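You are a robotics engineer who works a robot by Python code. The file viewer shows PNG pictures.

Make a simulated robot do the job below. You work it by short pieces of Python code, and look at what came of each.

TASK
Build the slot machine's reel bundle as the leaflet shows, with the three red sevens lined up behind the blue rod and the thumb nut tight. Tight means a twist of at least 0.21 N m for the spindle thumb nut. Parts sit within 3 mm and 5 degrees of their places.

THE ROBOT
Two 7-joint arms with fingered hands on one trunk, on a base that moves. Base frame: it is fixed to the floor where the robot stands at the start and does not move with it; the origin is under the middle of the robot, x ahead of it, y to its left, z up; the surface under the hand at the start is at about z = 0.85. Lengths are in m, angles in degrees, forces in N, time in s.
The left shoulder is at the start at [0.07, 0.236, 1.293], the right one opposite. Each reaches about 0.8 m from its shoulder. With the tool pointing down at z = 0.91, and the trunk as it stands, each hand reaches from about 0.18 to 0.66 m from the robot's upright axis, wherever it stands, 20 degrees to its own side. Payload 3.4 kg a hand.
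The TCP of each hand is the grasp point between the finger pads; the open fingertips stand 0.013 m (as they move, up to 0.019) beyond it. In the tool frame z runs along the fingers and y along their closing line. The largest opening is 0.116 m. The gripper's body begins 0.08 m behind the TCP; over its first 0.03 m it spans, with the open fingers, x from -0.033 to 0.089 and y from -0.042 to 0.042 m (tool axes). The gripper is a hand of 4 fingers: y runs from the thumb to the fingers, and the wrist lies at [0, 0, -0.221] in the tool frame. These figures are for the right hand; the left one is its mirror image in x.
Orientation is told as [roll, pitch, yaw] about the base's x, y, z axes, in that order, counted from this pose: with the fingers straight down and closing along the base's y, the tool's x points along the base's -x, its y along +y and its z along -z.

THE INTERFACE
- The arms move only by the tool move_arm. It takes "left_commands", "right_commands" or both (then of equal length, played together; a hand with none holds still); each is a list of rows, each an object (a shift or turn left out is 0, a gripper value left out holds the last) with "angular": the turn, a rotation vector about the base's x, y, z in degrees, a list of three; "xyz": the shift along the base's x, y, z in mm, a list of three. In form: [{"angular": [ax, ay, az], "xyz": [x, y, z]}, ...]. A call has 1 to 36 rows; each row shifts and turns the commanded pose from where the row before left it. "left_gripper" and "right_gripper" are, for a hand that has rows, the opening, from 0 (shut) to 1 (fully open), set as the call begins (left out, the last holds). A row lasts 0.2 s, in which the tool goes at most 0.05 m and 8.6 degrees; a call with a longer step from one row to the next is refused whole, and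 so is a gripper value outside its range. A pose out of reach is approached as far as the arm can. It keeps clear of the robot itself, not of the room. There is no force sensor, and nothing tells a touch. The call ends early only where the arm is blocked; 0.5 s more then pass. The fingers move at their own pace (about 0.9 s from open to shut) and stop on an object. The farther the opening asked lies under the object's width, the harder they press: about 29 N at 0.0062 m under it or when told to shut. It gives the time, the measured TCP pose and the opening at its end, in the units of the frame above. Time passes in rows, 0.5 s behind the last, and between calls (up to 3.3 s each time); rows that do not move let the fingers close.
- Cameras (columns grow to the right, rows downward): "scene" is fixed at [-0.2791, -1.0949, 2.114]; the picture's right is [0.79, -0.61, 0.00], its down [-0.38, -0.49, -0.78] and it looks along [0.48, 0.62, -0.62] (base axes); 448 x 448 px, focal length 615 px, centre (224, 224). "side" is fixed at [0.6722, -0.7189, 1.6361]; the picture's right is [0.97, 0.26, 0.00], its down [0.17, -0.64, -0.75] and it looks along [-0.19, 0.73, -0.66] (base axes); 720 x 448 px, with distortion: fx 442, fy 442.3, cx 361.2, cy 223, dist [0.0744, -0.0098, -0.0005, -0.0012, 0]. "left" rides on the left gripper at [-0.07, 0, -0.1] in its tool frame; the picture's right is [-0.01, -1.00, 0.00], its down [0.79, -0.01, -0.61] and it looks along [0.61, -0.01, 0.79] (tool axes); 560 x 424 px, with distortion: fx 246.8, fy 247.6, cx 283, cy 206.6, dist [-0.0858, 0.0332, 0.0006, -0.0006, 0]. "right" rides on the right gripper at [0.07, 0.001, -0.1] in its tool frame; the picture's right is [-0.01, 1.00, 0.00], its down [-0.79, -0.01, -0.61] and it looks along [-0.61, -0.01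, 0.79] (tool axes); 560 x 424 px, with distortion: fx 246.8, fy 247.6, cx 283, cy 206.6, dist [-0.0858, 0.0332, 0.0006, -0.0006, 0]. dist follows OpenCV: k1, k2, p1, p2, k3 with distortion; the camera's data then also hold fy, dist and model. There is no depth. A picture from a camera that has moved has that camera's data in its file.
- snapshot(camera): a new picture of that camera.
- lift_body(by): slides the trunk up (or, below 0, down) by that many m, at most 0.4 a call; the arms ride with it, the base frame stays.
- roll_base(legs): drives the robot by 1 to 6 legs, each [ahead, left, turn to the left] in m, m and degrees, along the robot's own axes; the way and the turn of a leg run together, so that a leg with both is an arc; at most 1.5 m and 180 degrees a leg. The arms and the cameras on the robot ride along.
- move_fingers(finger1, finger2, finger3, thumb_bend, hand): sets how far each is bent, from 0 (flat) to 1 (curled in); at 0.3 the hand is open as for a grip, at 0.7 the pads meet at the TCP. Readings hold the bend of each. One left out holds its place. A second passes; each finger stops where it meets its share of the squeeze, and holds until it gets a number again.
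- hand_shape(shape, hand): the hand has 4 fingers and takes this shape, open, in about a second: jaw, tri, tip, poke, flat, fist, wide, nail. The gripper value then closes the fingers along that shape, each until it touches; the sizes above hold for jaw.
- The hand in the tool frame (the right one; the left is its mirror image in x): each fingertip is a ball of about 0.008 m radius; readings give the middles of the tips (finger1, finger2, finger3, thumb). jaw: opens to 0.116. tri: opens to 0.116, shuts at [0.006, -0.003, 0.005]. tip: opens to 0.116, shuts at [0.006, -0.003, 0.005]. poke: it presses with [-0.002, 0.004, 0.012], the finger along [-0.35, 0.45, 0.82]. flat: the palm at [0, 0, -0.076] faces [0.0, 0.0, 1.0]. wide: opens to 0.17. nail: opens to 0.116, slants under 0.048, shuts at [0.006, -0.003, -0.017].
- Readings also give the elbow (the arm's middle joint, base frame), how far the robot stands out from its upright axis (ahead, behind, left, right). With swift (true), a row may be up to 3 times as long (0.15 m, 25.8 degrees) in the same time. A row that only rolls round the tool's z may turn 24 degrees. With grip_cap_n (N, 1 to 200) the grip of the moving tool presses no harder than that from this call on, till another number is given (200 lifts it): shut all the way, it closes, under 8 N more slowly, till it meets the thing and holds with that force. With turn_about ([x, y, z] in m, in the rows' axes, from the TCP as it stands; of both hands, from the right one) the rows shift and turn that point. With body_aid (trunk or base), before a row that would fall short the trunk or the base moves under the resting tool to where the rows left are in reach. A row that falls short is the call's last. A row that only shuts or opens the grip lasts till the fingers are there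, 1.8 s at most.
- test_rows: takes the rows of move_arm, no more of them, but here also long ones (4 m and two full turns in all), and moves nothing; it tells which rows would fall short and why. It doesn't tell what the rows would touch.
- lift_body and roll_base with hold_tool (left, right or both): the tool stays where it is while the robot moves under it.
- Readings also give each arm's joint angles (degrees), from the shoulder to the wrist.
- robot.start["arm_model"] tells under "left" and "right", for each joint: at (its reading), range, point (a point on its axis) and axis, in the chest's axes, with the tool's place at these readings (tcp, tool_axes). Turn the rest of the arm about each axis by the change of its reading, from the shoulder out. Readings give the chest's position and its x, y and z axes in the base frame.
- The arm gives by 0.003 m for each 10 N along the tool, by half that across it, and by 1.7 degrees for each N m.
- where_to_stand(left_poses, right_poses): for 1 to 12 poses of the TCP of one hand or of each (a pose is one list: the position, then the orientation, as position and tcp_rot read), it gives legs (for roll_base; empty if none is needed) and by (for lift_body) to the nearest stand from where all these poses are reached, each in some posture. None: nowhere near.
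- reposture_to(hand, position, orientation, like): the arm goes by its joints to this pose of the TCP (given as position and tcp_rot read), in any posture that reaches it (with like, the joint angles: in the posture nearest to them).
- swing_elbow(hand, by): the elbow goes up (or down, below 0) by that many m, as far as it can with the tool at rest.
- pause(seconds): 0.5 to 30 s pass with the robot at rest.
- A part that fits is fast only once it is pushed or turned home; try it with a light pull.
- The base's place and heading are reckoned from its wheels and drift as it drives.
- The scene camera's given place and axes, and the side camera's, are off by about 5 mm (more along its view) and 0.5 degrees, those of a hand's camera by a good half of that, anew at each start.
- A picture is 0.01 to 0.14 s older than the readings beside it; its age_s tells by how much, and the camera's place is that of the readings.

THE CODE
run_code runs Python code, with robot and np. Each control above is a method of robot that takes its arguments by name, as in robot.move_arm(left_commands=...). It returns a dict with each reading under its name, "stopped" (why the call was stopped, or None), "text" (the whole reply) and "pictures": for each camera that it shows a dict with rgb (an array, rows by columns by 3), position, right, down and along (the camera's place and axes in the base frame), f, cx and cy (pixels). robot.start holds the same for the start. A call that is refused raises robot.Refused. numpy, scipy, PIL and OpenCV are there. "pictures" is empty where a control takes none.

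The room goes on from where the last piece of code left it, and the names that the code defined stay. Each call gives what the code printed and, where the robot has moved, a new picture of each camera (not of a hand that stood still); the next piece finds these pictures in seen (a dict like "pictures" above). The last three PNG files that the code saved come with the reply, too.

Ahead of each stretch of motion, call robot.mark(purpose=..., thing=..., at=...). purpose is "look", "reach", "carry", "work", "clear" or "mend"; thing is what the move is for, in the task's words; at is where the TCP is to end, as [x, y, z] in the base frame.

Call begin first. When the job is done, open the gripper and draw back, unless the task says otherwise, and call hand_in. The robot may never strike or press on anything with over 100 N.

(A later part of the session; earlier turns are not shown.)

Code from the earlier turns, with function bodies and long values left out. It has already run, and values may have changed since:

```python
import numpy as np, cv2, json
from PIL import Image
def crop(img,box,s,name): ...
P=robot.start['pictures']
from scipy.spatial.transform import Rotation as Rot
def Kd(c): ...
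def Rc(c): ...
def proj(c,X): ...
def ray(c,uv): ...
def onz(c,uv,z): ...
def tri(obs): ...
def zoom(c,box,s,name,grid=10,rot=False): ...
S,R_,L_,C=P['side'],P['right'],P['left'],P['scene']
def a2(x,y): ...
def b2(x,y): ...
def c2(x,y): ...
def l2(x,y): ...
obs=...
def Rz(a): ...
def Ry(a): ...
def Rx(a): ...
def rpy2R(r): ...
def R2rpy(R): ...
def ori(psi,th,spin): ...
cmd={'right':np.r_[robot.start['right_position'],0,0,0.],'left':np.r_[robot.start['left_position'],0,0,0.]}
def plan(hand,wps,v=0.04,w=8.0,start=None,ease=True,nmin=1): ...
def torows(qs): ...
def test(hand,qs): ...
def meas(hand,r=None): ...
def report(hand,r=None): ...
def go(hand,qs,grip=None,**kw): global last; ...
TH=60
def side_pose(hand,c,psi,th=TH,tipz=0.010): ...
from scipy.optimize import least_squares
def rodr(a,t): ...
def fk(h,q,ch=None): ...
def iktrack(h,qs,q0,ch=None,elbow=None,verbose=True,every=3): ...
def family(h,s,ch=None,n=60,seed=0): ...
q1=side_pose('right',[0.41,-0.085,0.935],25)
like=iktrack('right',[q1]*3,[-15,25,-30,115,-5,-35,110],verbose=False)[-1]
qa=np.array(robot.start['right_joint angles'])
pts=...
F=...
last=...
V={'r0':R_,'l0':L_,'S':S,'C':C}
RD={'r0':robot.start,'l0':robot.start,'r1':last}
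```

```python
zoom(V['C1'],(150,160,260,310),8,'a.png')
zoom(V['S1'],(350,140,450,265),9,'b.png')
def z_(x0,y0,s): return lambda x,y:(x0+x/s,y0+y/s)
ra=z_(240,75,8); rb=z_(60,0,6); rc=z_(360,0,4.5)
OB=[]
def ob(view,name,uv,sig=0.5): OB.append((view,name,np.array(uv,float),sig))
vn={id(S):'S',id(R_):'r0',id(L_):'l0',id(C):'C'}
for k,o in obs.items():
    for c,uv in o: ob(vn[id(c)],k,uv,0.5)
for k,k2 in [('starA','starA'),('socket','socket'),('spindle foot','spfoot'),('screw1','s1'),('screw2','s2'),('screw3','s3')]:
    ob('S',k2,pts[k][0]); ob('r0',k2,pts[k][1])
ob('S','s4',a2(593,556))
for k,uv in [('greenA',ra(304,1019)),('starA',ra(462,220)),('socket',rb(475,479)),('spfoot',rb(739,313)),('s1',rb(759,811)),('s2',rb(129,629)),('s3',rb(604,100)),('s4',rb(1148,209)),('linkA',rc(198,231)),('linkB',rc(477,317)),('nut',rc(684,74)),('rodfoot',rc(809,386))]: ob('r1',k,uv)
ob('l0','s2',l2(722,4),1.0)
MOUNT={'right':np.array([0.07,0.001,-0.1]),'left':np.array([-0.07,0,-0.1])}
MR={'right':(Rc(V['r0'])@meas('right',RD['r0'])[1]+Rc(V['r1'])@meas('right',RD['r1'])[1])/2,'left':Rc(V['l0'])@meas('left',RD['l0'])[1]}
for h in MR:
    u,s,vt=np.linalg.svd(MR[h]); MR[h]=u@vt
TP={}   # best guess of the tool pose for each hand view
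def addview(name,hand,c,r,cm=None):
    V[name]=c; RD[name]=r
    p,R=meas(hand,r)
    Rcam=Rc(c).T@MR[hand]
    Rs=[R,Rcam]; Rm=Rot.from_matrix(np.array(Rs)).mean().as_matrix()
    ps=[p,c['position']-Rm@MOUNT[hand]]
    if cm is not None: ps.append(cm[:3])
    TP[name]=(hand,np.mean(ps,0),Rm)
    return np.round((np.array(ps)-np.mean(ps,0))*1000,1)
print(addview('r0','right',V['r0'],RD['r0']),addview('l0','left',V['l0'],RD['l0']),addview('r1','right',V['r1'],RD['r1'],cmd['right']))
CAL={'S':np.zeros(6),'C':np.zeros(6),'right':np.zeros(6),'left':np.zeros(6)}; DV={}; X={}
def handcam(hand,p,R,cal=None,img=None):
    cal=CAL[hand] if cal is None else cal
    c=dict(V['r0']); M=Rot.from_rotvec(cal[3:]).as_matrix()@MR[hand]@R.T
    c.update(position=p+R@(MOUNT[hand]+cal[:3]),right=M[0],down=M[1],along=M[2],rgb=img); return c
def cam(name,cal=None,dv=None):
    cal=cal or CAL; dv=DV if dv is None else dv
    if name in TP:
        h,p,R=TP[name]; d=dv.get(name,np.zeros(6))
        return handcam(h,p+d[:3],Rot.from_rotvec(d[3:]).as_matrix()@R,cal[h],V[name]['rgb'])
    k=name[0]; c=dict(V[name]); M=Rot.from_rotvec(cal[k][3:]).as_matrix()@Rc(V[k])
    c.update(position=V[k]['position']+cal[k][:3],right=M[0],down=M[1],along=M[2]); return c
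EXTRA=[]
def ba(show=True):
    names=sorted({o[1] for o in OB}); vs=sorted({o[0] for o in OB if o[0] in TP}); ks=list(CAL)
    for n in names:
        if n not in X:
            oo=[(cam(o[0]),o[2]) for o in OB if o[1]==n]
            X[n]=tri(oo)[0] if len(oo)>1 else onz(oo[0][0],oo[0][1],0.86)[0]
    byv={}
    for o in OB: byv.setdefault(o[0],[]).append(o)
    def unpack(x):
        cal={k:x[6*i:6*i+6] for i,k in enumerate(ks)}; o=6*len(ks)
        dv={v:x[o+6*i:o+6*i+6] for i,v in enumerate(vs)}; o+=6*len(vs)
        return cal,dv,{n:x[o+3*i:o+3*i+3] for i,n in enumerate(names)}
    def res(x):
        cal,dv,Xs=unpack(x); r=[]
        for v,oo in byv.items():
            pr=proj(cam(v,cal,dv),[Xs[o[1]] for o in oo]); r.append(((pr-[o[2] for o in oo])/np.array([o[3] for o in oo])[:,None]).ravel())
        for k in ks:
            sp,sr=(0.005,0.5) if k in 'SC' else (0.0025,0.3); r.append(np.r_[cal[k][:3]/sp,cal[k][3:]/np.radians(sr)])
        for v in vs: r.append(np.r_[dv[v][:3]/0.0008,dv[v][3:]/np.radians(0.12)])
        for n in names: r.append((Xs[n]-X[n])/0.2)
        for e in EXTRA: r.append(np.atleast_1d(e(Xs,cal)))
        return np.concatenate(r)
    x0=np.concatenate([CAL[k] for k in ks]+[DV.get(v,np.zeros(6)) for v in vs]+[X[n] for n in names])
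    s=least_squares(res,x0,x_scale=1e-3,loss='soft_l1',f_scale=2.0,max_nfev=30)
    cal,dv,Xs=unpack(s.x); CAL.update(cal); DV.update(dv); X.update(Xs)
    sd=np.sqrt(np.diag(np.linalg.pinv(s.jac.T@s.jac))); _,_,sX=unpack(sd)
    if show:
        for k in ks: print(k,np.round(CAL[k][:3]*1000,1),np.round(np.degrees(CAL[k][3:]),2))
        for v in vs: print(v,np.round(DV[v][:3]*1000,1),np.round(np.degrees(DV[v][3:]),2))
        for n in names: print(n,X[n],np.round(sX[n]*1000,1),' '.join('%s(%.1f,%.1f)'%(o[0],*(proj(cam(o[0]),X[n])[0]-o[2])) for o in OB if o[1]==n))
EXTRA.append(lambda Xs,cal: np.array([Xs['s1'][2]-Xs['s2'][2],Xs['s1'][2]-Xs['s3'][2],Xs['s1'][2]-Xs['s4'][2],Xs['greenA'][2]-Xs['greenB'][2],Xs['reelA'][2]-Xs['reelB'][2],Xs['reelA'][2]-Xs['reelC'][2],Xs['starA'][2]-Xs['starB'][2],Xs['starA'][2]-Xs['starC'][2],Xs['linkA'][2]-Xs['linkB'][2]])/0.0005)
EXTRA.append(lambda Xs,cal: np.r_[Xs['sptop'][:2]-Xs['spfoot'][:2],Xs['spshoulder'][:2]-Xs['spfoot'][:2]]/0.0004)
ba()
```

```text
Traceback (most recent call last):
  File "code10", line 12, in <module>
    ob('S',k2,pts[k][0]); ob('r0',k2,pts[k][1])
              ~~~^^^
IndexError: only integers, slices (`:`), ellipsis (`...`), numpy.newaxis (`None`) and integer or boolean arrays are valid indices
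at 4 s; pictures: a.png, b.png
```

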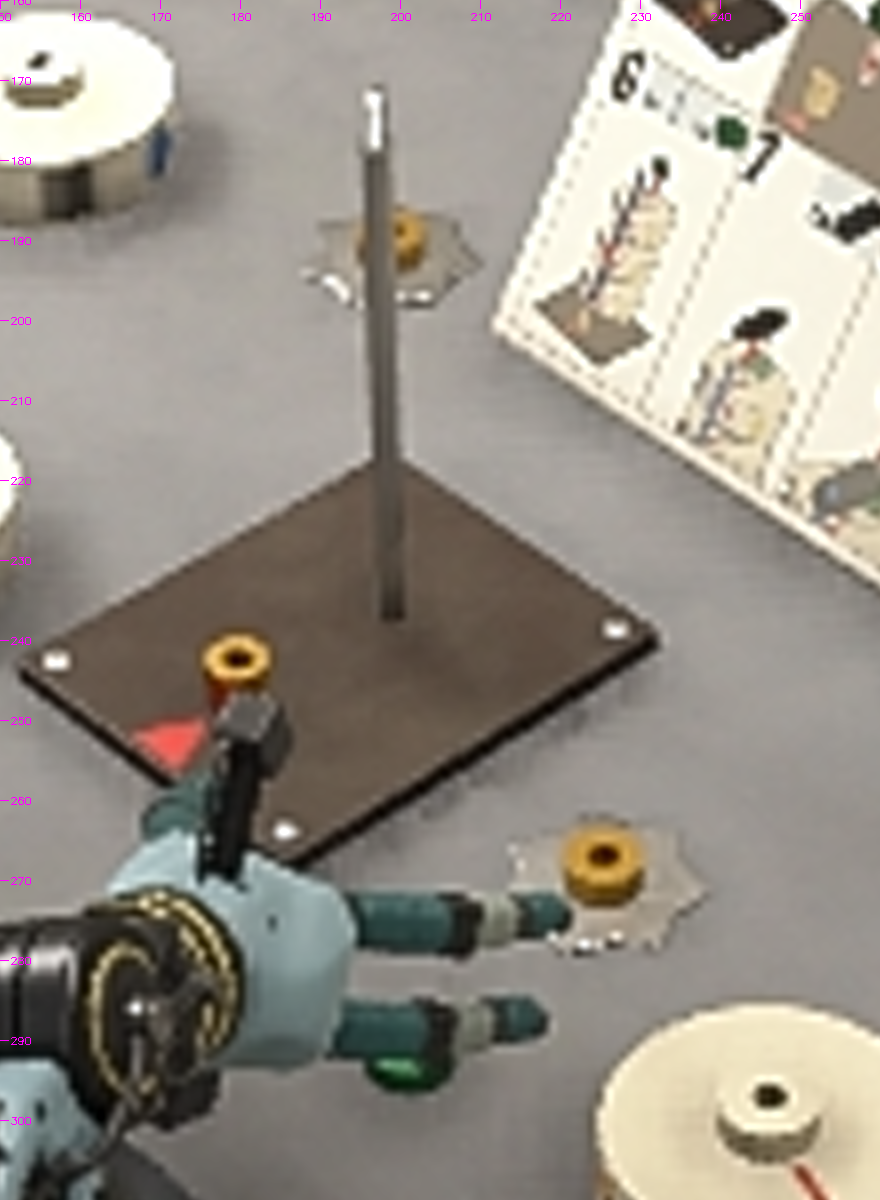

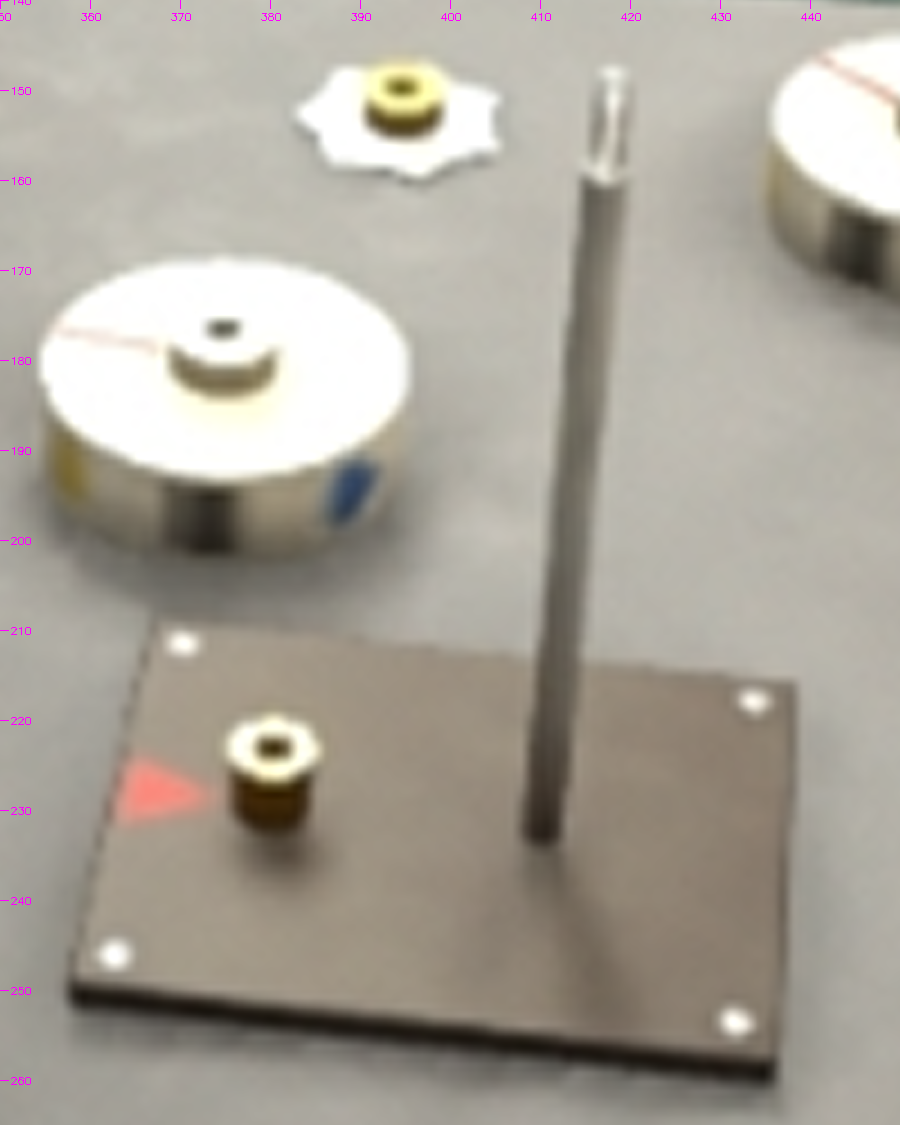

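```python
OB=[]
for k,o in obs.items():
    if k in('sptop','spshoulder'): continue
    for c,uv in o: ob(vn[id(c)],k,uv,0.5)
sb=z_(350,140,9); cb=z_(150,160,8)
for k,uv in [('starA',a2(397,659)),('socket',sb(273,747)),('spfoot',sb(541,833)),('s1',sb(115,954)),('s2',sb(183,643)),('s3',sb(754,701)),('s4',sb(736,1021)),('sptop',sb(614,75)),('spshoulder',sb(604,172))]: ob('S',k,uv,0.4)
for k,uv in [('starA',b2(719,376)),('socket',b2(1134,253)),('spfoot',b2(1040,433)),('s1',b2(964,167)),('s2',b2(1317,122)),('s3',b2(1132,536))]: ob('r0',k,uv)
for k,uv in [('starA',cb(603,855)),('socket',cb(237,659)),('spfoot',cb(393,614)),('s1',cb(285,831)),('s2',cb(56,661)),('s4',cb(616,629)),('sptop',cb(374,94)),('spshoulder',cb(376,148))]: ob('C',k,uv,0.4)
for k,uv in [('greenA',ra(304,1019)),('starA',ra(462,220)),('socket',rb(475,479)),('spfoot',rb(739,313)),('s1',rb(759,811)),('s2',rb(129,629)),('s3',rb(604,100)),('s4',rb(1148,209)),('linkA',rc(198,231)),('linkB',rc(477,317)),('nut',rc(684,74)),('rodfoot',rc(809,386))]: ob('r1',k,uv)
ob('l0','s2',l2(722,4),1.0)
MOUNT={'right':np.array([0.07,0.001,-0.1]),'left':np.array([-0.07,0,-0.1])}
MR={'right':(Rc(V['r0'])@meas('right',RD['r0'])[1]+Rc(V['r1'])@meas('right',RD['r1'])[1])/2,'left':Rc(V['l0'])@meas('left',RD['l0'])[1]}
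for h in MR:
    u,s,vt=np.linalg.svd(MR[h]); MR[h]=u@vt
TP={}   # best guess of the tool pose for each hand view
def addview(name,hand,c,r,cm=None):
    V[name]=c; RD[name]=r
    p,R=meas(hand,r)
    Rcam=Rc(c).T@MR[hand]
    Rs=[R,Rcam]; Rm=Rot.from_matrix(np.array(Rs)).mean().as_matrix()
    ps=[p,c['position']-Rm@MOUNT[hand]]
    if cm is not None: ps.append(cm[:3])
    TP[name]=(hand,np.mean(ps,0),Rm)
    return np.round((np.array(ps)-np.mean(ps,0))*1000,1)
print(addview('r0','right',V['r0'],RD['r0']),addview('l0','left',V['l0'],RD['l0']),addview('r1','right',V['r1'],RD['r1'],cmd['right']))
CAL={'S':np.zeros(6),'C':np.zeros(6),'right':np.zeros(6),'left':np.zeros(6)}; DV={}; X={}
def handcam(hand,p,R,cal=None,img=None):
    cal=CAL[hand] if cal is None else cal
    c=dict(V['r0']); M=Rot.from_rotvec(cal[3:]).as_matrix()@MR[hand]@R.T
    c.update(position=p+R@(MOUNT[hand]+cal[:3]),right=M[0],down=M[1],along=M[2],rgb=img); return c
def cam(name,cal=None,dv=None):
    cal=cal or CAL; dv=DV if dv is None else dv
    if name in TP:
        h,p,R=TP[name]; d=dv.get(name,np.zeros(6))
        return handcam(h,p+d[:3],Rot.from_rotvec(d[3:]).as_matrix()@R,cal[h],V[name]['rgb'])
    k=name[0]; c=dict(V[name]); M=Rot.from_rotvec(cal[k][3:]).as_matrix()@Rc(V[k])
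    c.update(position=V[k]['position']+cal[k][:3],right=M[0],down=M[1],along=M[2]); return c
EXTRA=[]
def ba(show=True):
    names=sorted({o[1] for o in OB}); vs=sorted({o[0] for o in OB if o[0] in TP}); ks=list(CAL)
    for n in names:
        if n not in X:
            oo=[(cam(o[0]),o[2]) for o in OB if o[1]==n]
            X[n]=tri(oo)[0] if len(oo)>1 else onz(oo[0][0],oo[0][1],0.86)[0]
    byv={}
    for o in OB: byv.setdefault(o[0],[]).append(o)
    def unpack(x):
        cal={k:x[6*i:6*i+6] for i,k in enumerate(ks)}; o=6*len(ks)
        dv={v:x[o+6*i:o+6*i+6] for i,v in enumerate(vs)}; o+=6*len(vs)
        return cal,dv,{n:x[o+3*i:o+3*i+3] for i,n in enumerate(names)}
    def res(x):
        cal,dv,Xs=unpack(x); r=[]
        for v,oo in byv.items():
            pr=proj(cam(v,cal,dv),[Xs[o[1]] for o in oo]); r.append(((pr-[o[2] for o in oo])/np.array([o[3] for o in oo])[:,None]).ravel())
        for k in ks:
            sp,sr=(0.005,0.5) if k in 'SC' else (0.0025,0.3); r.append(np.r_[cal[k][:3]/sp,cal[k][3:]/np.radians(sr)])
        for v in vs: r.append(np.r_[dv[v][:3]/0.0008,dv[v][3:]/np.radians(0.12)])
        for n in names: r.append((Xs[n]-X[n])/0.2)
        for e in EXTRA: r.append(np.atleast_1d(e(Xs,cal)))
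        return np.concatenate(r)
    x0=np.concatenate([CAL[k] for k in ks]+[DV.get(v,np.zeros(6)) for v in vs]+[X[n] for n in names])
    s=least_squares(res,x0,x_scale=1e-3,loss='soft_l1',f_scale=2.0,max_nfev=30)
    cal,dv,Xs=unpack(s.x); CAL.update(cal); DV.update(dv); X.update(Xs)
    sd=np.sqrt(np.diag(np.linalg.pinv(s.jac.T@s.jac))); _,_,sX=unpack(sd)
    if show:
        for k in ks: print(k,np.round(CAL[k][:3]*1000,1),np.round(np.degrees(CAL[k][3:]),2))
        for v in vs: print(v,np.round(DV[v][:3]*1000,1),np.round(np.degrees(DV[v][3:]),2))
        for n in names: print(n,X[n],np.round(sX[n]*1000,1),' '.join('%s(%.1f,%.1f)'%(o[0],*(proj(cam(o[0]),X[n])[0]-o[2])) for o in OB if o[1]==n))
EXTRA.append(lambda Xs,cal: np.array([Xs['s1'][2]-Xs['s2'][2],Xs['s1'][2]-Xs['s3'][2],Xs['s1'][2]-Xs['s4'][2],Xs['greenA'][2]-Xs['greenB'][2],Xs['reelA'][2]-Xs['reelB'][2],Xs['reelA'][2]-Xs['reelC'][2],Xs['starA'][2]-Xs['starB'][2],Xs['starA'][2]-Xs['starC'][2],Xs['linkA'][2]-Xs['linkB'][2]])/0.0005)
EXTRA.append(lambda Xs,cal: np.r_[Xs['sptop'][:2]-Xs['spfoot'][:2],Xs['spshoulder'][:2]-Xs['spfoot'][:2]]/0.0004)
ba()
```

```text
[[ 1.  -0.5  0.4]
 [-1.   0.5 -0.4]] [[-0.4  0.2  1.2]
 [ 0.4 -0.2 -1.2]] [[ 0.1  0.   0.7]
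 [ 1.2 -0.2 -2.1]
 [-1.3  0.2  1.4]]
S [-1.4 -1.9 -3.8] [-0.07  0.02 -0.32]
C [ 0.2 -0.9 -0.7] [ 0.26 -0.22 -0.1 ]
right [-2.7  2.9 -0.5] [-0.1  -0.05  0.08]
left [ 1.7 -1.5 -0.9] [ 0.23 -0.17 -0.2 ]
l0 [-0.2 -0.1  0.1] [-0.03  0.02 -0.01]
r0 [0.1 0.2 0.3] [ 0.03  0.03 -0.07]
r1 [ 0.1  0.  -0.3] [-0.04 -0.02  0.08]
greenA [ 0.4424 -0.0693  0.8635] [1.3 1.1 2.5] S(-0.2,0.1) r0(0.6,0.2) C(0.1,0.2) l0(0.1,0.0) r1(0.1,0.1)
greenB [ 0.5376 -0.319   0.8635] [1.6 1.1 2.5] S(0.1,-0.0) r0(0.0,-0.0) C(0.0,0.2)
linkA [ 0.7009 -0.1244  0.861 ] [1.8 1.  2.5] S(0.2,0.1) r0(-0.1,-0.2) C(-0.2,0.1) r1(-0.1,-0.1)
linkB [ 0.7011 -0.2029  0.8609] [1.8 1.  2.5] S(-0.1,0.1) r0(-0.2,0.0) C(-0.1,-0.2) r1(-0.1,-0.1)
nut [ 0.823  -0.2407  0.8685] [2.1 1.1 2.6] S(-0.1,0.1) r0(-0.0,-0.2) C(0.0,0.0) r1(-0.1,-0.2)
reelA [ 0.501  -0.1993  0.9028] [1.4 1.  2.7] S(0.1,-0.0) r0(0.0,-0.2) C(0.2,0.0)
reelB [0.442  0.2931 0.9028] [1.8 2.3 2.8] S(-0.1,-0.1) C(-0.1,0.0) l0(0.0,-0.1)
reelC [0.6513 0.4892 0.9028] [2.7 3.6 2.8] S(0.0,-0.1) C(-0.0,0.1)
rodfoot [ 0.6753 -0.2687  0.8821] [1.8 1.  2.4] S(-0.1,-0.2) r0(-0.1,0.7) C(-0.1,0.0) r1(-0.0,0.2)
rodtop [ 0.6756 -0.268   1.0899] [1.8 1.1 2.2] S(0.2,-0.2) r0(-0.1,0.0) C(-0.2,0.3)
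s1 [0.47   0.0463 0.8651] [1.4 1.3 2.6] S(-0.2,-0.1) r0(0.3,0.0) C(0.1,0.1) r1(0.1,-0.1)
s2 [0.4569 0.182  0.8651] [1.6 1.8 2.6] S(0.1,0.0) r0(0.0,0.0) C(0.2,-0.2) r1(-0.0,0.1) l0(-0.3,0.7)
s3 [0.6271 0.1985 0.8651] [1.9 1.9 2.6] S(0.0,-0.2) r0(0.0,-0.0) r1(0.1,0.1)
s4 [0.6403 0.0629 0.8651] [1.8 1.5 2.6] S(0.0,0.0) C(0.0,-0.0) r1(-0.0,0.0)
socket [0.4985 0.1173 0.8869] [1.6 1.9 2.7] S(-0.1,0.1) r0(0.2,0.1) C(0.1,0.1) r1(-0.0,0.0)
spfoot [0.5763 0.1253 0.865 ] [1.7 1.6 2.7] S(0.1,-0.1) r0(-0.4,-0.2) C(-0.2,-0.2) r1(-0.1,0.0)
spshoulder [0.5763 0.1253 1.0871] [1.7 1.7 2.3] S(0.0,0.0) C(0.0,-0.0)
sptop [0.5763 0.1253 1.1137] [1.7 1.7 2.4] S(-0.1,0.5) C(0.0,-0.8)
starA [ 0.5532 -0.0398  0.8684] [1.6 1.1 2.6] S(-0.1,-0.1) r0(-0.0,0.0) C(0.0,0.1) r1(-0.0,-0.1)
starB [0.46   0.5011 0.8684] [2.5 3.5 2.6] S(0.2,-0.2) C(-0.1,0.4)
starC [0.7254 0.3301 0.8684] [2.5 2.8 2.6] S(0.2,-0.1) r0(-0.1,-0.2)
at 4 s; pictures: none, as the robot has not moved
```

```python
def circ(c3,r,n=72,axis=(0,0,1)):
    a=np.array(axis,float); a/=np.linalg.norm(a); u=np.cross(a,[0.3,0.9,0.1]); u/=np.linalg.norm(u); v=np.cross(a,u)
    t=np.linspace(0,2*np.pi,n); return np.array(c3)+r*(np.outer(np.cos(t),u)+np.outer(np.sin(t),v))
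def overlay(c,box,s,curves,name=None,grid=10,dots=True):
    out=zoom(c,box,s,None,grid)
    cols=[(255,0,0),(0,0,255),(255,0,255),(0,200,255),(255,128,0),(0,160,0)]
    for i,cv in enumerate(curves):
        p=(proj(c,cv)-box[:2])*s
        for q in p:
            if np.all(np.abs(q)<1e4): cv2.circle(out,(int(round(q[0])),int(round(q[1]))),1,cols[i%6],-1)
    if name: Image.fromarray(out).save(name)
    return out
def tipcurves(c,p,R,tips,r=0.008):
    return [circ(p+R@np.array(t),r,40,p+R@np.array(t)-c['position']) for t in tips]
c=cam('r1'); h,p,R=TP['r1']; p=p+DV['r1'][:3]; R=Rot.from_rotvec(DV['r1'][3:]).as_matrix()@R
T0=[[0.019,0.066,0.005],[-0.019,0.066,0.005],[-0.019,-0.066,0.005],[0.019,-0.066,0.005]]
cu=tipcurves(c,p,R,T0)
Image.fromarray(np.hstack([overlay(c,(90,120,190,260),7,cu),overlay(c,(370,120,470,260),7,cu)])).save('a.png')
g=X['greenA']; s_=X['starA']
overlay(c,(240,75,350,235),8,[circ(g,0.017),circ(g-[0,0,0.010],0.017),circ(g,0.0085),circ(g-[0,0,0.010],0.0065),circ(s_,0.015),circ(s_-[0,0,0.012],0.015),circ(s_,0.006),circ(s_-[0,0,0.012],0.038)],'b.png')
cs=cam('S1')
overlay(cs,(260,200,360,300),10,tipcurves(cs,p,R,T0)+[circ(g,0.017),circ(g-[0,0,0.010],0.017)],'c.png')
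```

```text
at 4 s; pictures: a.png, b.png, c.png
```

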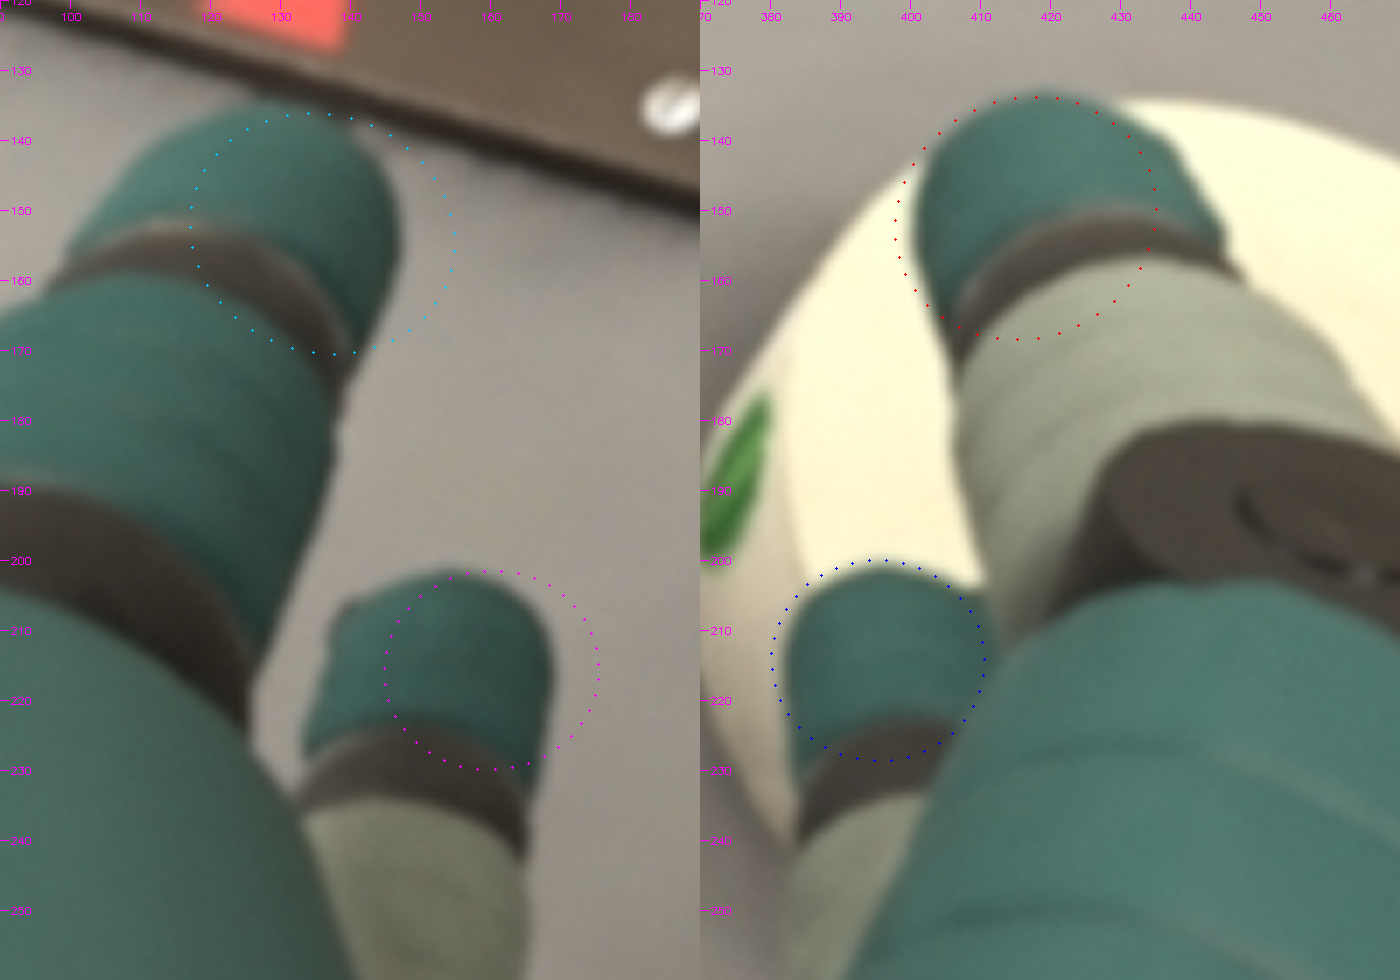

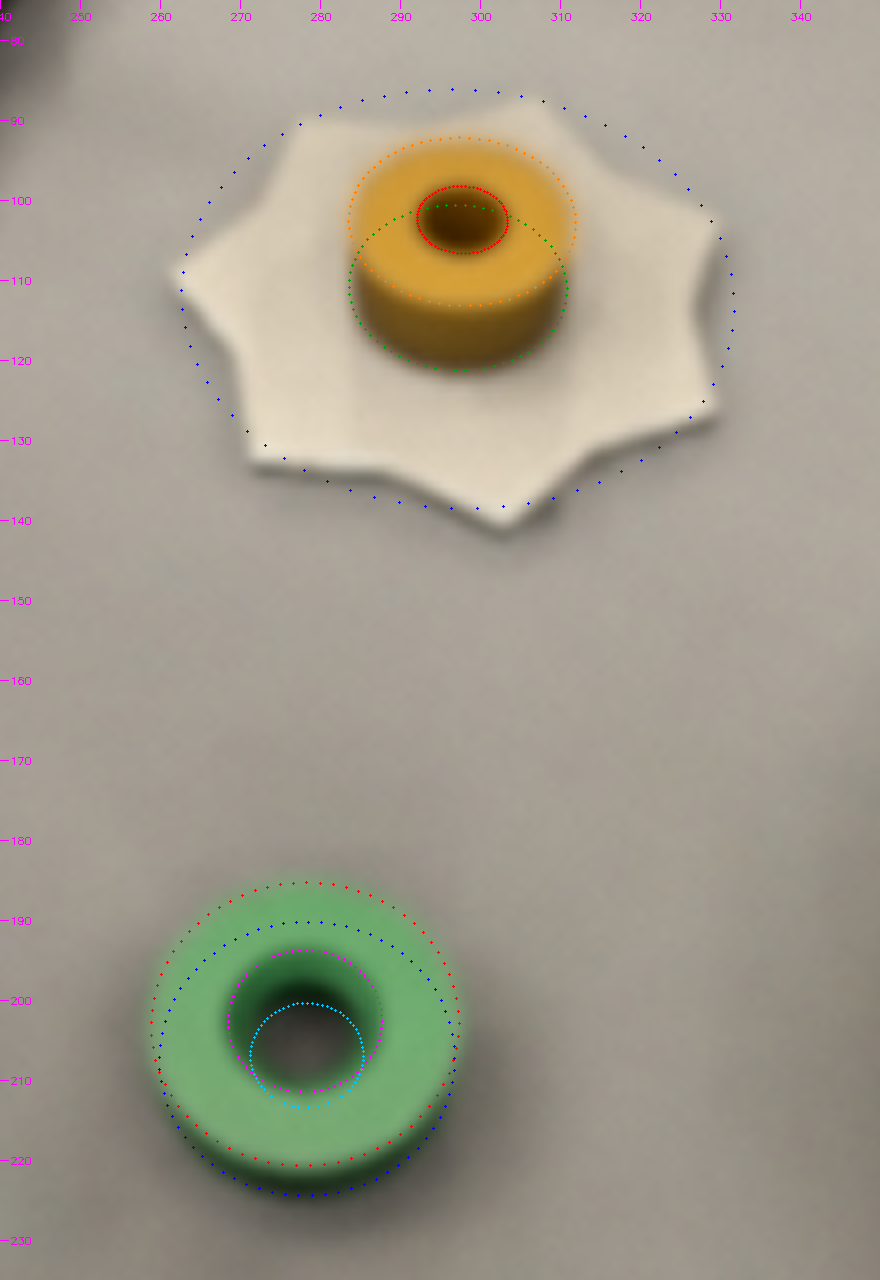

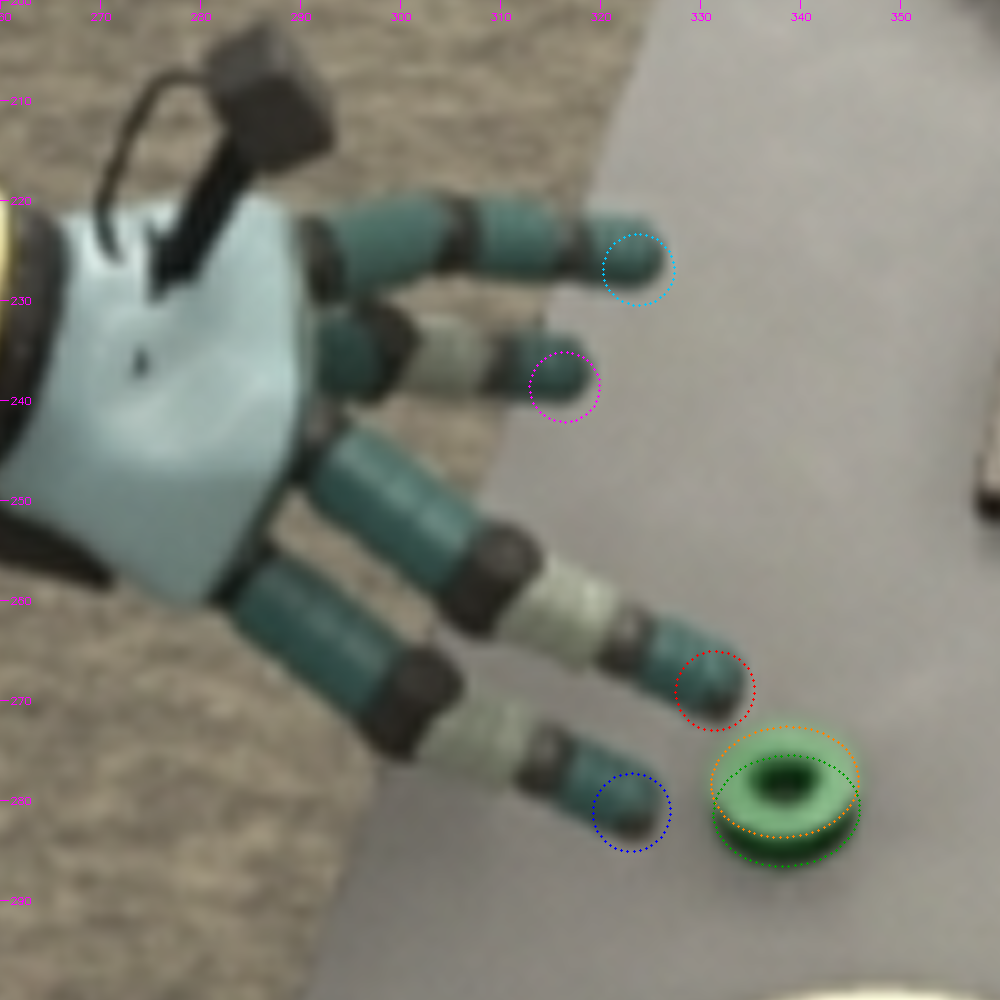

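```python
g=X['greenA']
q=side_pose('right',[g[0],g[1],0.880],25)
qs=plan('right',[q],v=0.015)
robot.mark(purpose='reach',thing='green spacer',at=[float(x) for x in side_pose('right',[g[0],g[1],0.8615],25)[:3]])
go('right',qs,grip=0.055/0.116)
print(addview('r2','right',last['pictures']['right'],last,cmd['right']))
V['S2']=last['pictures']['side']
c=cam('r2'); h,p,R=TP['r2']
cu=tipcurves(c,p,R,last['right_fingertips'])
overlay(c,(190,110,370,260),7,cu+[circ(g,0.0175),circ(g-[0,0,0.010],0.0175),circ(g,0.0085)],'a.png')
overlay(cam('S2'),(290,230,370,300),12,tipcurves(cam('S2'),p,R,last['right_fingertips'])+[circ(g,0.0175),circ(g-[0,0,0.010],0.0175)],'b.png');
```

```text
stopped None t 6.2 | pos [ 0.4429 -0.0688  0.9019] err mm [-0.2  0.1  0.4] rot err [-0.18 -0.08 -0.05]
 open 0.0541 bend [0.52, 0.52, 0.51, 0.51] tips [[0.0198, 0.0346, 0.004], [-0.0194, 0.0351, 0.0036], [-0.0188, -0.0351, 0.0045], [0.0183, -0.0347, 0.0053]]
 joints [-16.3, 22.6, -31.0, 116.5, -9.4, -32.5, 112.1] elbow [0.0211, -0.3263, 1.0393] chest [0.0015, -0.0006, 1.2932]
Traceback (most recent call last):
  File "code13", line 7, in <module>
    print(addview('r2','right',last['pictures']['right'],last,cmd['right']))
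                               ~~~~~~~~~~~~~~~~^^^^^^^^^
KeyError: 'right'
at 6 s; pictures: scene, right, side
```

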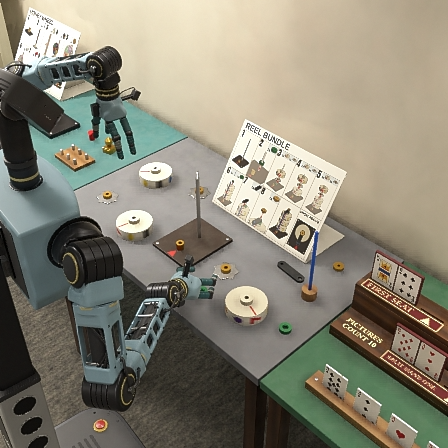

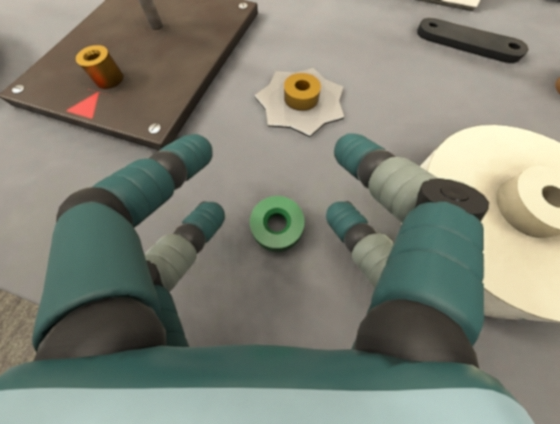

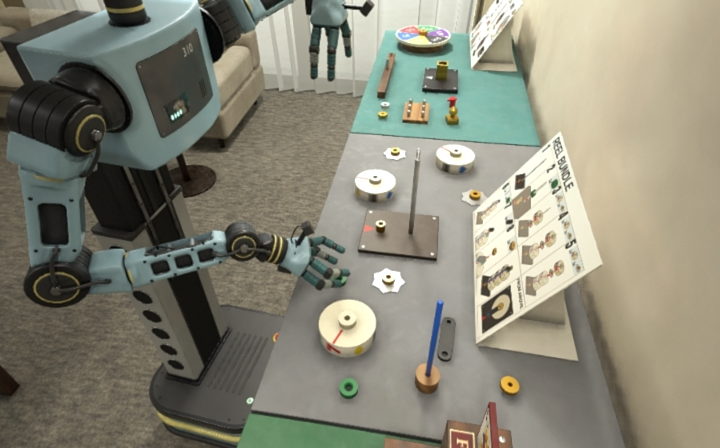

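```python
def side_pose(hand,c,psi,th=TH,tipz=0.005):
    sp=180 if hand=='right' else 0
    off=np.array([-0.019 if hand=='right' else 0.019,0,tipz])
    return np.r_[np.array(c)-ori(psi,th,sp)@off,psi,th,sp]
print(addview('r2','right',seen['right'],last,cmd['right']))
V['S2']=seen['side']
c=cam('r2'); h,p,R=TP['r2']
def nomtips(op): y=op/2+0.008; return [[0.019,y,0.005],[-0.019,y,0.005],[-0.019,-y,0.005],[0.019,-y,0.005]]
cu=tipcurves(c,p,R,nomtips(0.0541))
overlay(c,(170,120,390,260),6.5,cu+[circ(g,0.0175),circ(g-[0,0,0.010],0.0175),circ(g,0.0085)],'a.png')
overlay(cam('S2'),(290,230,370,300),12,tipcurves(cam('S2'),p,R,nomtips(0.0541))+[circ(g,0.0175),circ(g-[0,0,0.010],0.0175)],'b.png')
overlay(c,(0,0,350,150),4,[X[k][None] for k in ['s1','s2','s4','socket','spfoot','starA']],'c.png');
```

```text
[[-0.7 -0.3  0.6]
 [ 1.1  0.6 -0.7]
 [-0.4 -0.4  0.1]]
at 6 s; pictures: a.png, b.png, c.png
```

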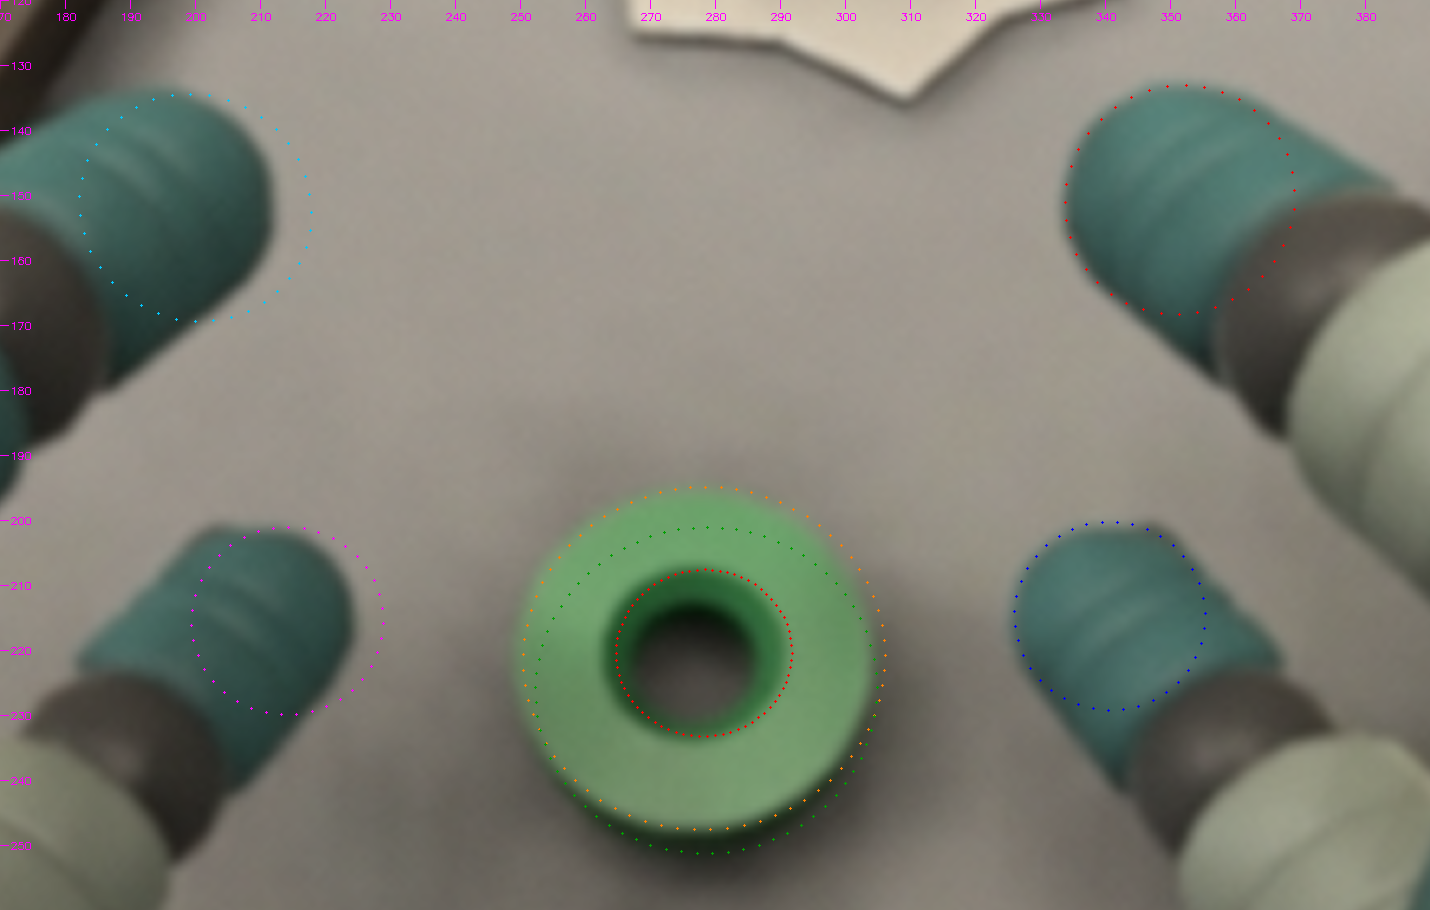

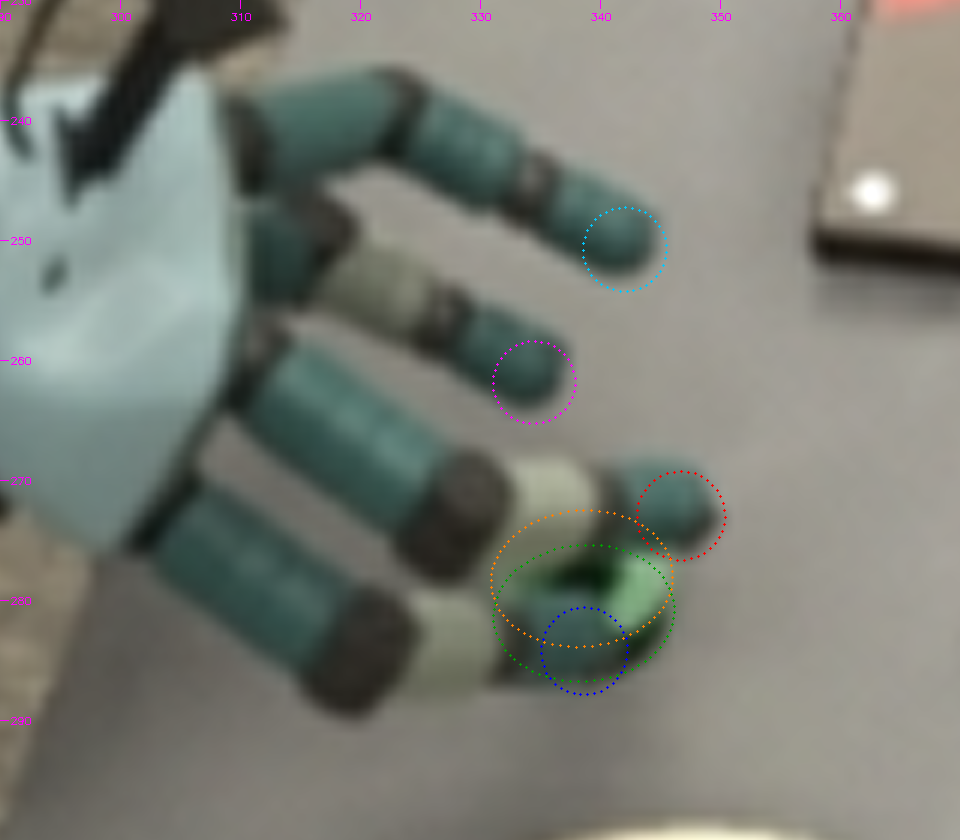

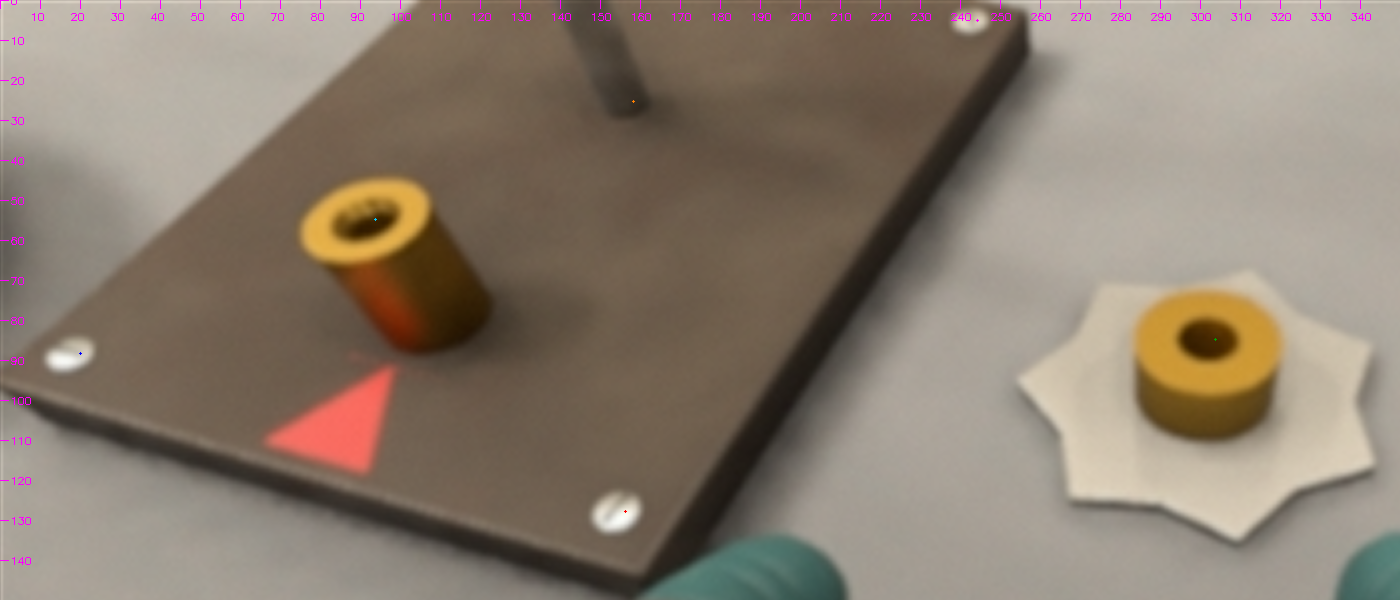

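```python
z4=z_(0,0,4); z65=z_(170,120,6.5)
for k,uv in [('s2',z4(70,354)),('s1',z4(617,512)),('s4',z4(969,20)),('socket',z4(366,220)),('spfoot',z4(627,102)),('starA',z4(1208,340)),('greenA',z65(694,656))]: ob('r2',k,uv,0.4)
TE={'right':[],'left':[]}  # (tip centre in the tool frame, edge pixel)
for op,E in [(0.1159,[[(400.8,152),(419,132.8)],[(382.5,215),(396,201)],[(169,216),(155,201.5)],[(147.2,154),(129,134.3)]]),(0.0541,[[(333.5,151),(351,132.5)],[(325.3,214),(340,200.7)],[(224.5,216),(210,201.3)],[(212,151),(195,133.7)]])]:
    for t,es in zip(nomtips(op),E):
        for e in es: TE['right'].append((np.array(t),e))
def tipres(Xs,cal):
    r=[]
    for h in TE:
        if not TE[h]: continue
        c=handcam(h,np.zeros(3),np.eye(3),cal[h]); v=ray(c,[e for t,e in TE[h]]); d=np.array([t for t,e in TE[h]])-c['position']
        r.append((np.linalg.norm(np.cross(v,d),axis=1)-0.008)/0.0004)
    return np.concatenate(r)
EXTRA.append(tipres)
SF=[('r1',0.1159,3,(322.8,225.2)),('r1',0.1159,2,(315.3,237.0)),('r1',0.1159,0,(330.6,268.2)),('r1',0.1159,1,(322.2,280.2)),('r2',0.0541,3,(341.2,249.6)),('r2',0.0541,2,(333.6,260.6)),('r2',0.0541,0,(345.7,272.3))]
def sfres(Xs,cal):
    c=cam('S',cal); return ((proj(c,[TP[v][1]+TP[v][2]@nomtips(op)[i] for v,op,i,uv in SF])-[s[3] for s in SF])/0.7).ravel()
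EXTRA.append(sfres)
ba(); print(np.round(tipres(X,CAL)*0.4,2)); print(np.round(sfres(X,CAL)*0.7,1))
```

```text
S [ 0.5 -0.5 -5.6] [ 0.04  0.03 -0.24]
C [ 1.6  0.2 -2.2] [ 0.32 -0.24 -0.03]
right [-5.2  4.   3.8] [-0.09 -0.06  0.19]
left [ 1.  -1.4  0.4] [ 0.14 -0.14 -0.1 ]
l0 [-0.1 -0.1 -0. ] [-0.02  0.02 -0.  ]
r0 [-0.1  0.1  0.6] [ 0.05  0.04 -0.06]
r1 [-0.4  0.4 -0.1] [ 0.01 -0.    0.12]
r2 [ 0.3 -0.3 -0. ] [-0.02 -0.01 -0.05]
greenA [ 0.4443 -0.069   0.8599] [0.6 0.6 1.2] S(-0.2,0.1) r0(0.4,0.1) C(0.2,0.2) l0(0.0,-0.0) r1(0.2,0.1) r2(-0.1,-0.0)
greenB [ 0.54   -0.3182  0.8599] [0.9 0.9 1.2] S(0.2,-0.1) r0(-0.1,-0.1) C(0.0,0.1)
linkA [ 0.7032 -0.1233  0.8568] [1.1 0.8 1.1] S(0.1,0.2) r0(-0.1,-0.1) C(-0.3,0.1) r1(-0.1,-0.1)
linkB [ 0.7035 -0.2017  0.8568] [1.1 0.8 1.1] S(-0.1,0.2) r0(-0.2,0.0) C(-0.2,-0.2) r1(-0.1,-0.1)
nut [ 0.8257 -0.2392  0.8642] [1.4 1.  1.3] S(-0.0,0.2) r0(-0.0,-0.1) C(-0.1,0.0) r1(-0.1,-0.1)
reelA [ 0.5032 -0.1984  0.8984] [0.8 0.9 1.4] S(0.3,0.1) r0(0.1,-0.3) C(0.2,0.1)
reelB [0.4435 0.2946 0.8984] [1.2 1.8 1.4] S(-0.1,-0.2) C(-0.2,-0.1) l0(0.1,-0.1)
reelC [0.6527 0.4902 0.8984] [1.9 3.2 1.5] S(0.0,-0.1) C(-0.0,0.1)
rodfoot [ 0.6777 -0.2675  0.878 ] [1.1 0.8 1.1] S(-0.0,-0.2) r0(-0.1,0.7) C(-0.2,0.0) r1(0.0,0.2)
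rodtop [ 0.6777 -0.2667  1.0863] [1.1 0.9 1.2] S(0.2,-0.1) r0(-0.1,0.1) C(-0.3,0.3)
s1 [0.472  0.0471 0.8608] [0.6 0.9 1.1] S(-0.1,-0.0) r0(0.3,0.1) C(0.2,0.1) r1(0.1,-0.1) r2(-0.0,0.1)
s2 [0.4586 0.1827 0.8608] [0.7 1.3 1.1] S(0.1,0.0) r0(0.1,0.0) C(0.3,-0.1) r1(-0.0,0.1) l0(-0.2,0.8) r2(0.0,0.0)
s3 [0.6288 0.1996 0.8607] [1.1 1.5 1.1] S(-0.0,-0.1) r0(0.1,-0.0) r1(0.2,0.0)
s4 [0.6422 0.0644 0.8607] [1.1 1.  1.1] S(-0.0,-0.0) C(-0.1,-0.1) r1(-0.3,-0.0) r2(0.2,0.0)
socket [0.5002 0.1182 0.8824] [0.8 1.4 1.1] S(-0.1,0.1) r0(0.2,0.1) C(0.1,0.2) r1(-0.1,0.1) r2(0.0,-0.0)
spfoot [0.578  0.1261 0.8607] [0.9 1.2 1.2] S(0.1,-0.1) r0(-0.4,-0.2) C(-0.2,-0.1) r1(-0.0,0.0) r2(-0.1,-0.0)
spshoulder [0.578  0.1262 1.0834] [0.9 1.2 1.3] S(0.0,0.0) C(0.1,-0.0)
sptop [0.578  0.1262 1.11  ] [0.9 1.2 1.5] S(-0.1,0.5) C(0.1,-0.8)
starA [ 0.5553 -0.0389  0.8641] [0.8 0.7 1. ] S(-0.1,0.0) r0(-0.1,0.0) C(0.1,0.1) r1(-0.1,-0.0) r2(0.0,-0.0)
starB [0.4613 0.5016 0.8641] [1.8 2.9 1.1] S(0.2,-0.2) C(-0.0,0.4)
starC [0.727  0.3312 0.8641] [1.6 2.2 1.1] S(0.1,-0.1) r0(-0.1,-0.1)
[-0.24 -0.23 -0.54  0.08 -0.33  0.38 -0.01  0.04  0.   -0.51  0.14  0.31 -0.13  0.29 -0.22 -0.52]
[ 0.1  0.4  0.2  0.3 -0.3 -0.4 -0.3 -0.3 -0.1 -0.  -0.   0.1  0.1 -0.5]
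at 6 s; pictures: none, as the robot has not moved
```

```python
g=X['greenA']
q=side_pose('right',[g[0],g[1],0.8583],25)
go('right',plan('right',[q],v=0.008))
def grip(hand,op,n=1,**kw):
    return go(hand,np.array([cmd[hand]]*(n+1)),grip=op/0.116,**kw)
grip('right',0.029)
def snap(hand,name):
    r=robot.snapshot(camera=hand); c=r['pictures'][hand]
    addview(name,hand,c,last,cmd[hand]); return cam(name)
c=snap('right','r3')
overlay(c,(200,120,360,270),7,[circ(g,0.0175),circ(g,0.0085)],'a.png');
```

```text
stopped None t 7.6 | pos [ 0.4499 -0.0666  0.8774] err mm [0.9 0.2 0.1] rot err [-0.18 -0.08 -0.05]
 open 0.0541 bend [0.52, 0.52, 0.51, 0.51] tips [[0.0198, 0.0346, 0.004], [-0.0194, 0.0351, 0.0036], [-0.0188, -0.0351, 0.0045], [0.0183, -0.0347, 0.0053]]
 joints [-15.3, 20.4, -31.0, 110.4, -10.3, -28.2, 111.9] elbow [0.0246, -0.3186, 1.0333] chest [0.0015, -0.0005, 1.2932]
stopped None t 9.0 | pos [ 0.4499 -0.0666  0.8777] err mm [0.9 0.2 0.4] rot err [-0.18 -0.08 -0.05]
 open 0.0281 bend [0.61, 0.59, 0.59, 0.61] tips [[0.0187, 0.0224, 0.0041], [-0.0189, 0.0244, 0.0053], [-0.0185, -0.0238, 0.0049], [0.019, -0.0214, 0.0061]]
 joints [-15.3, 20.4, -31.0, 110.4, -10.3, -28.3, 111.9] elbow [0.0246, -0.3186, 1.0333] chest [0.0014, -0.0006, 1.2932]
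at 9 s; pictures: scene, right, side, a.png
```

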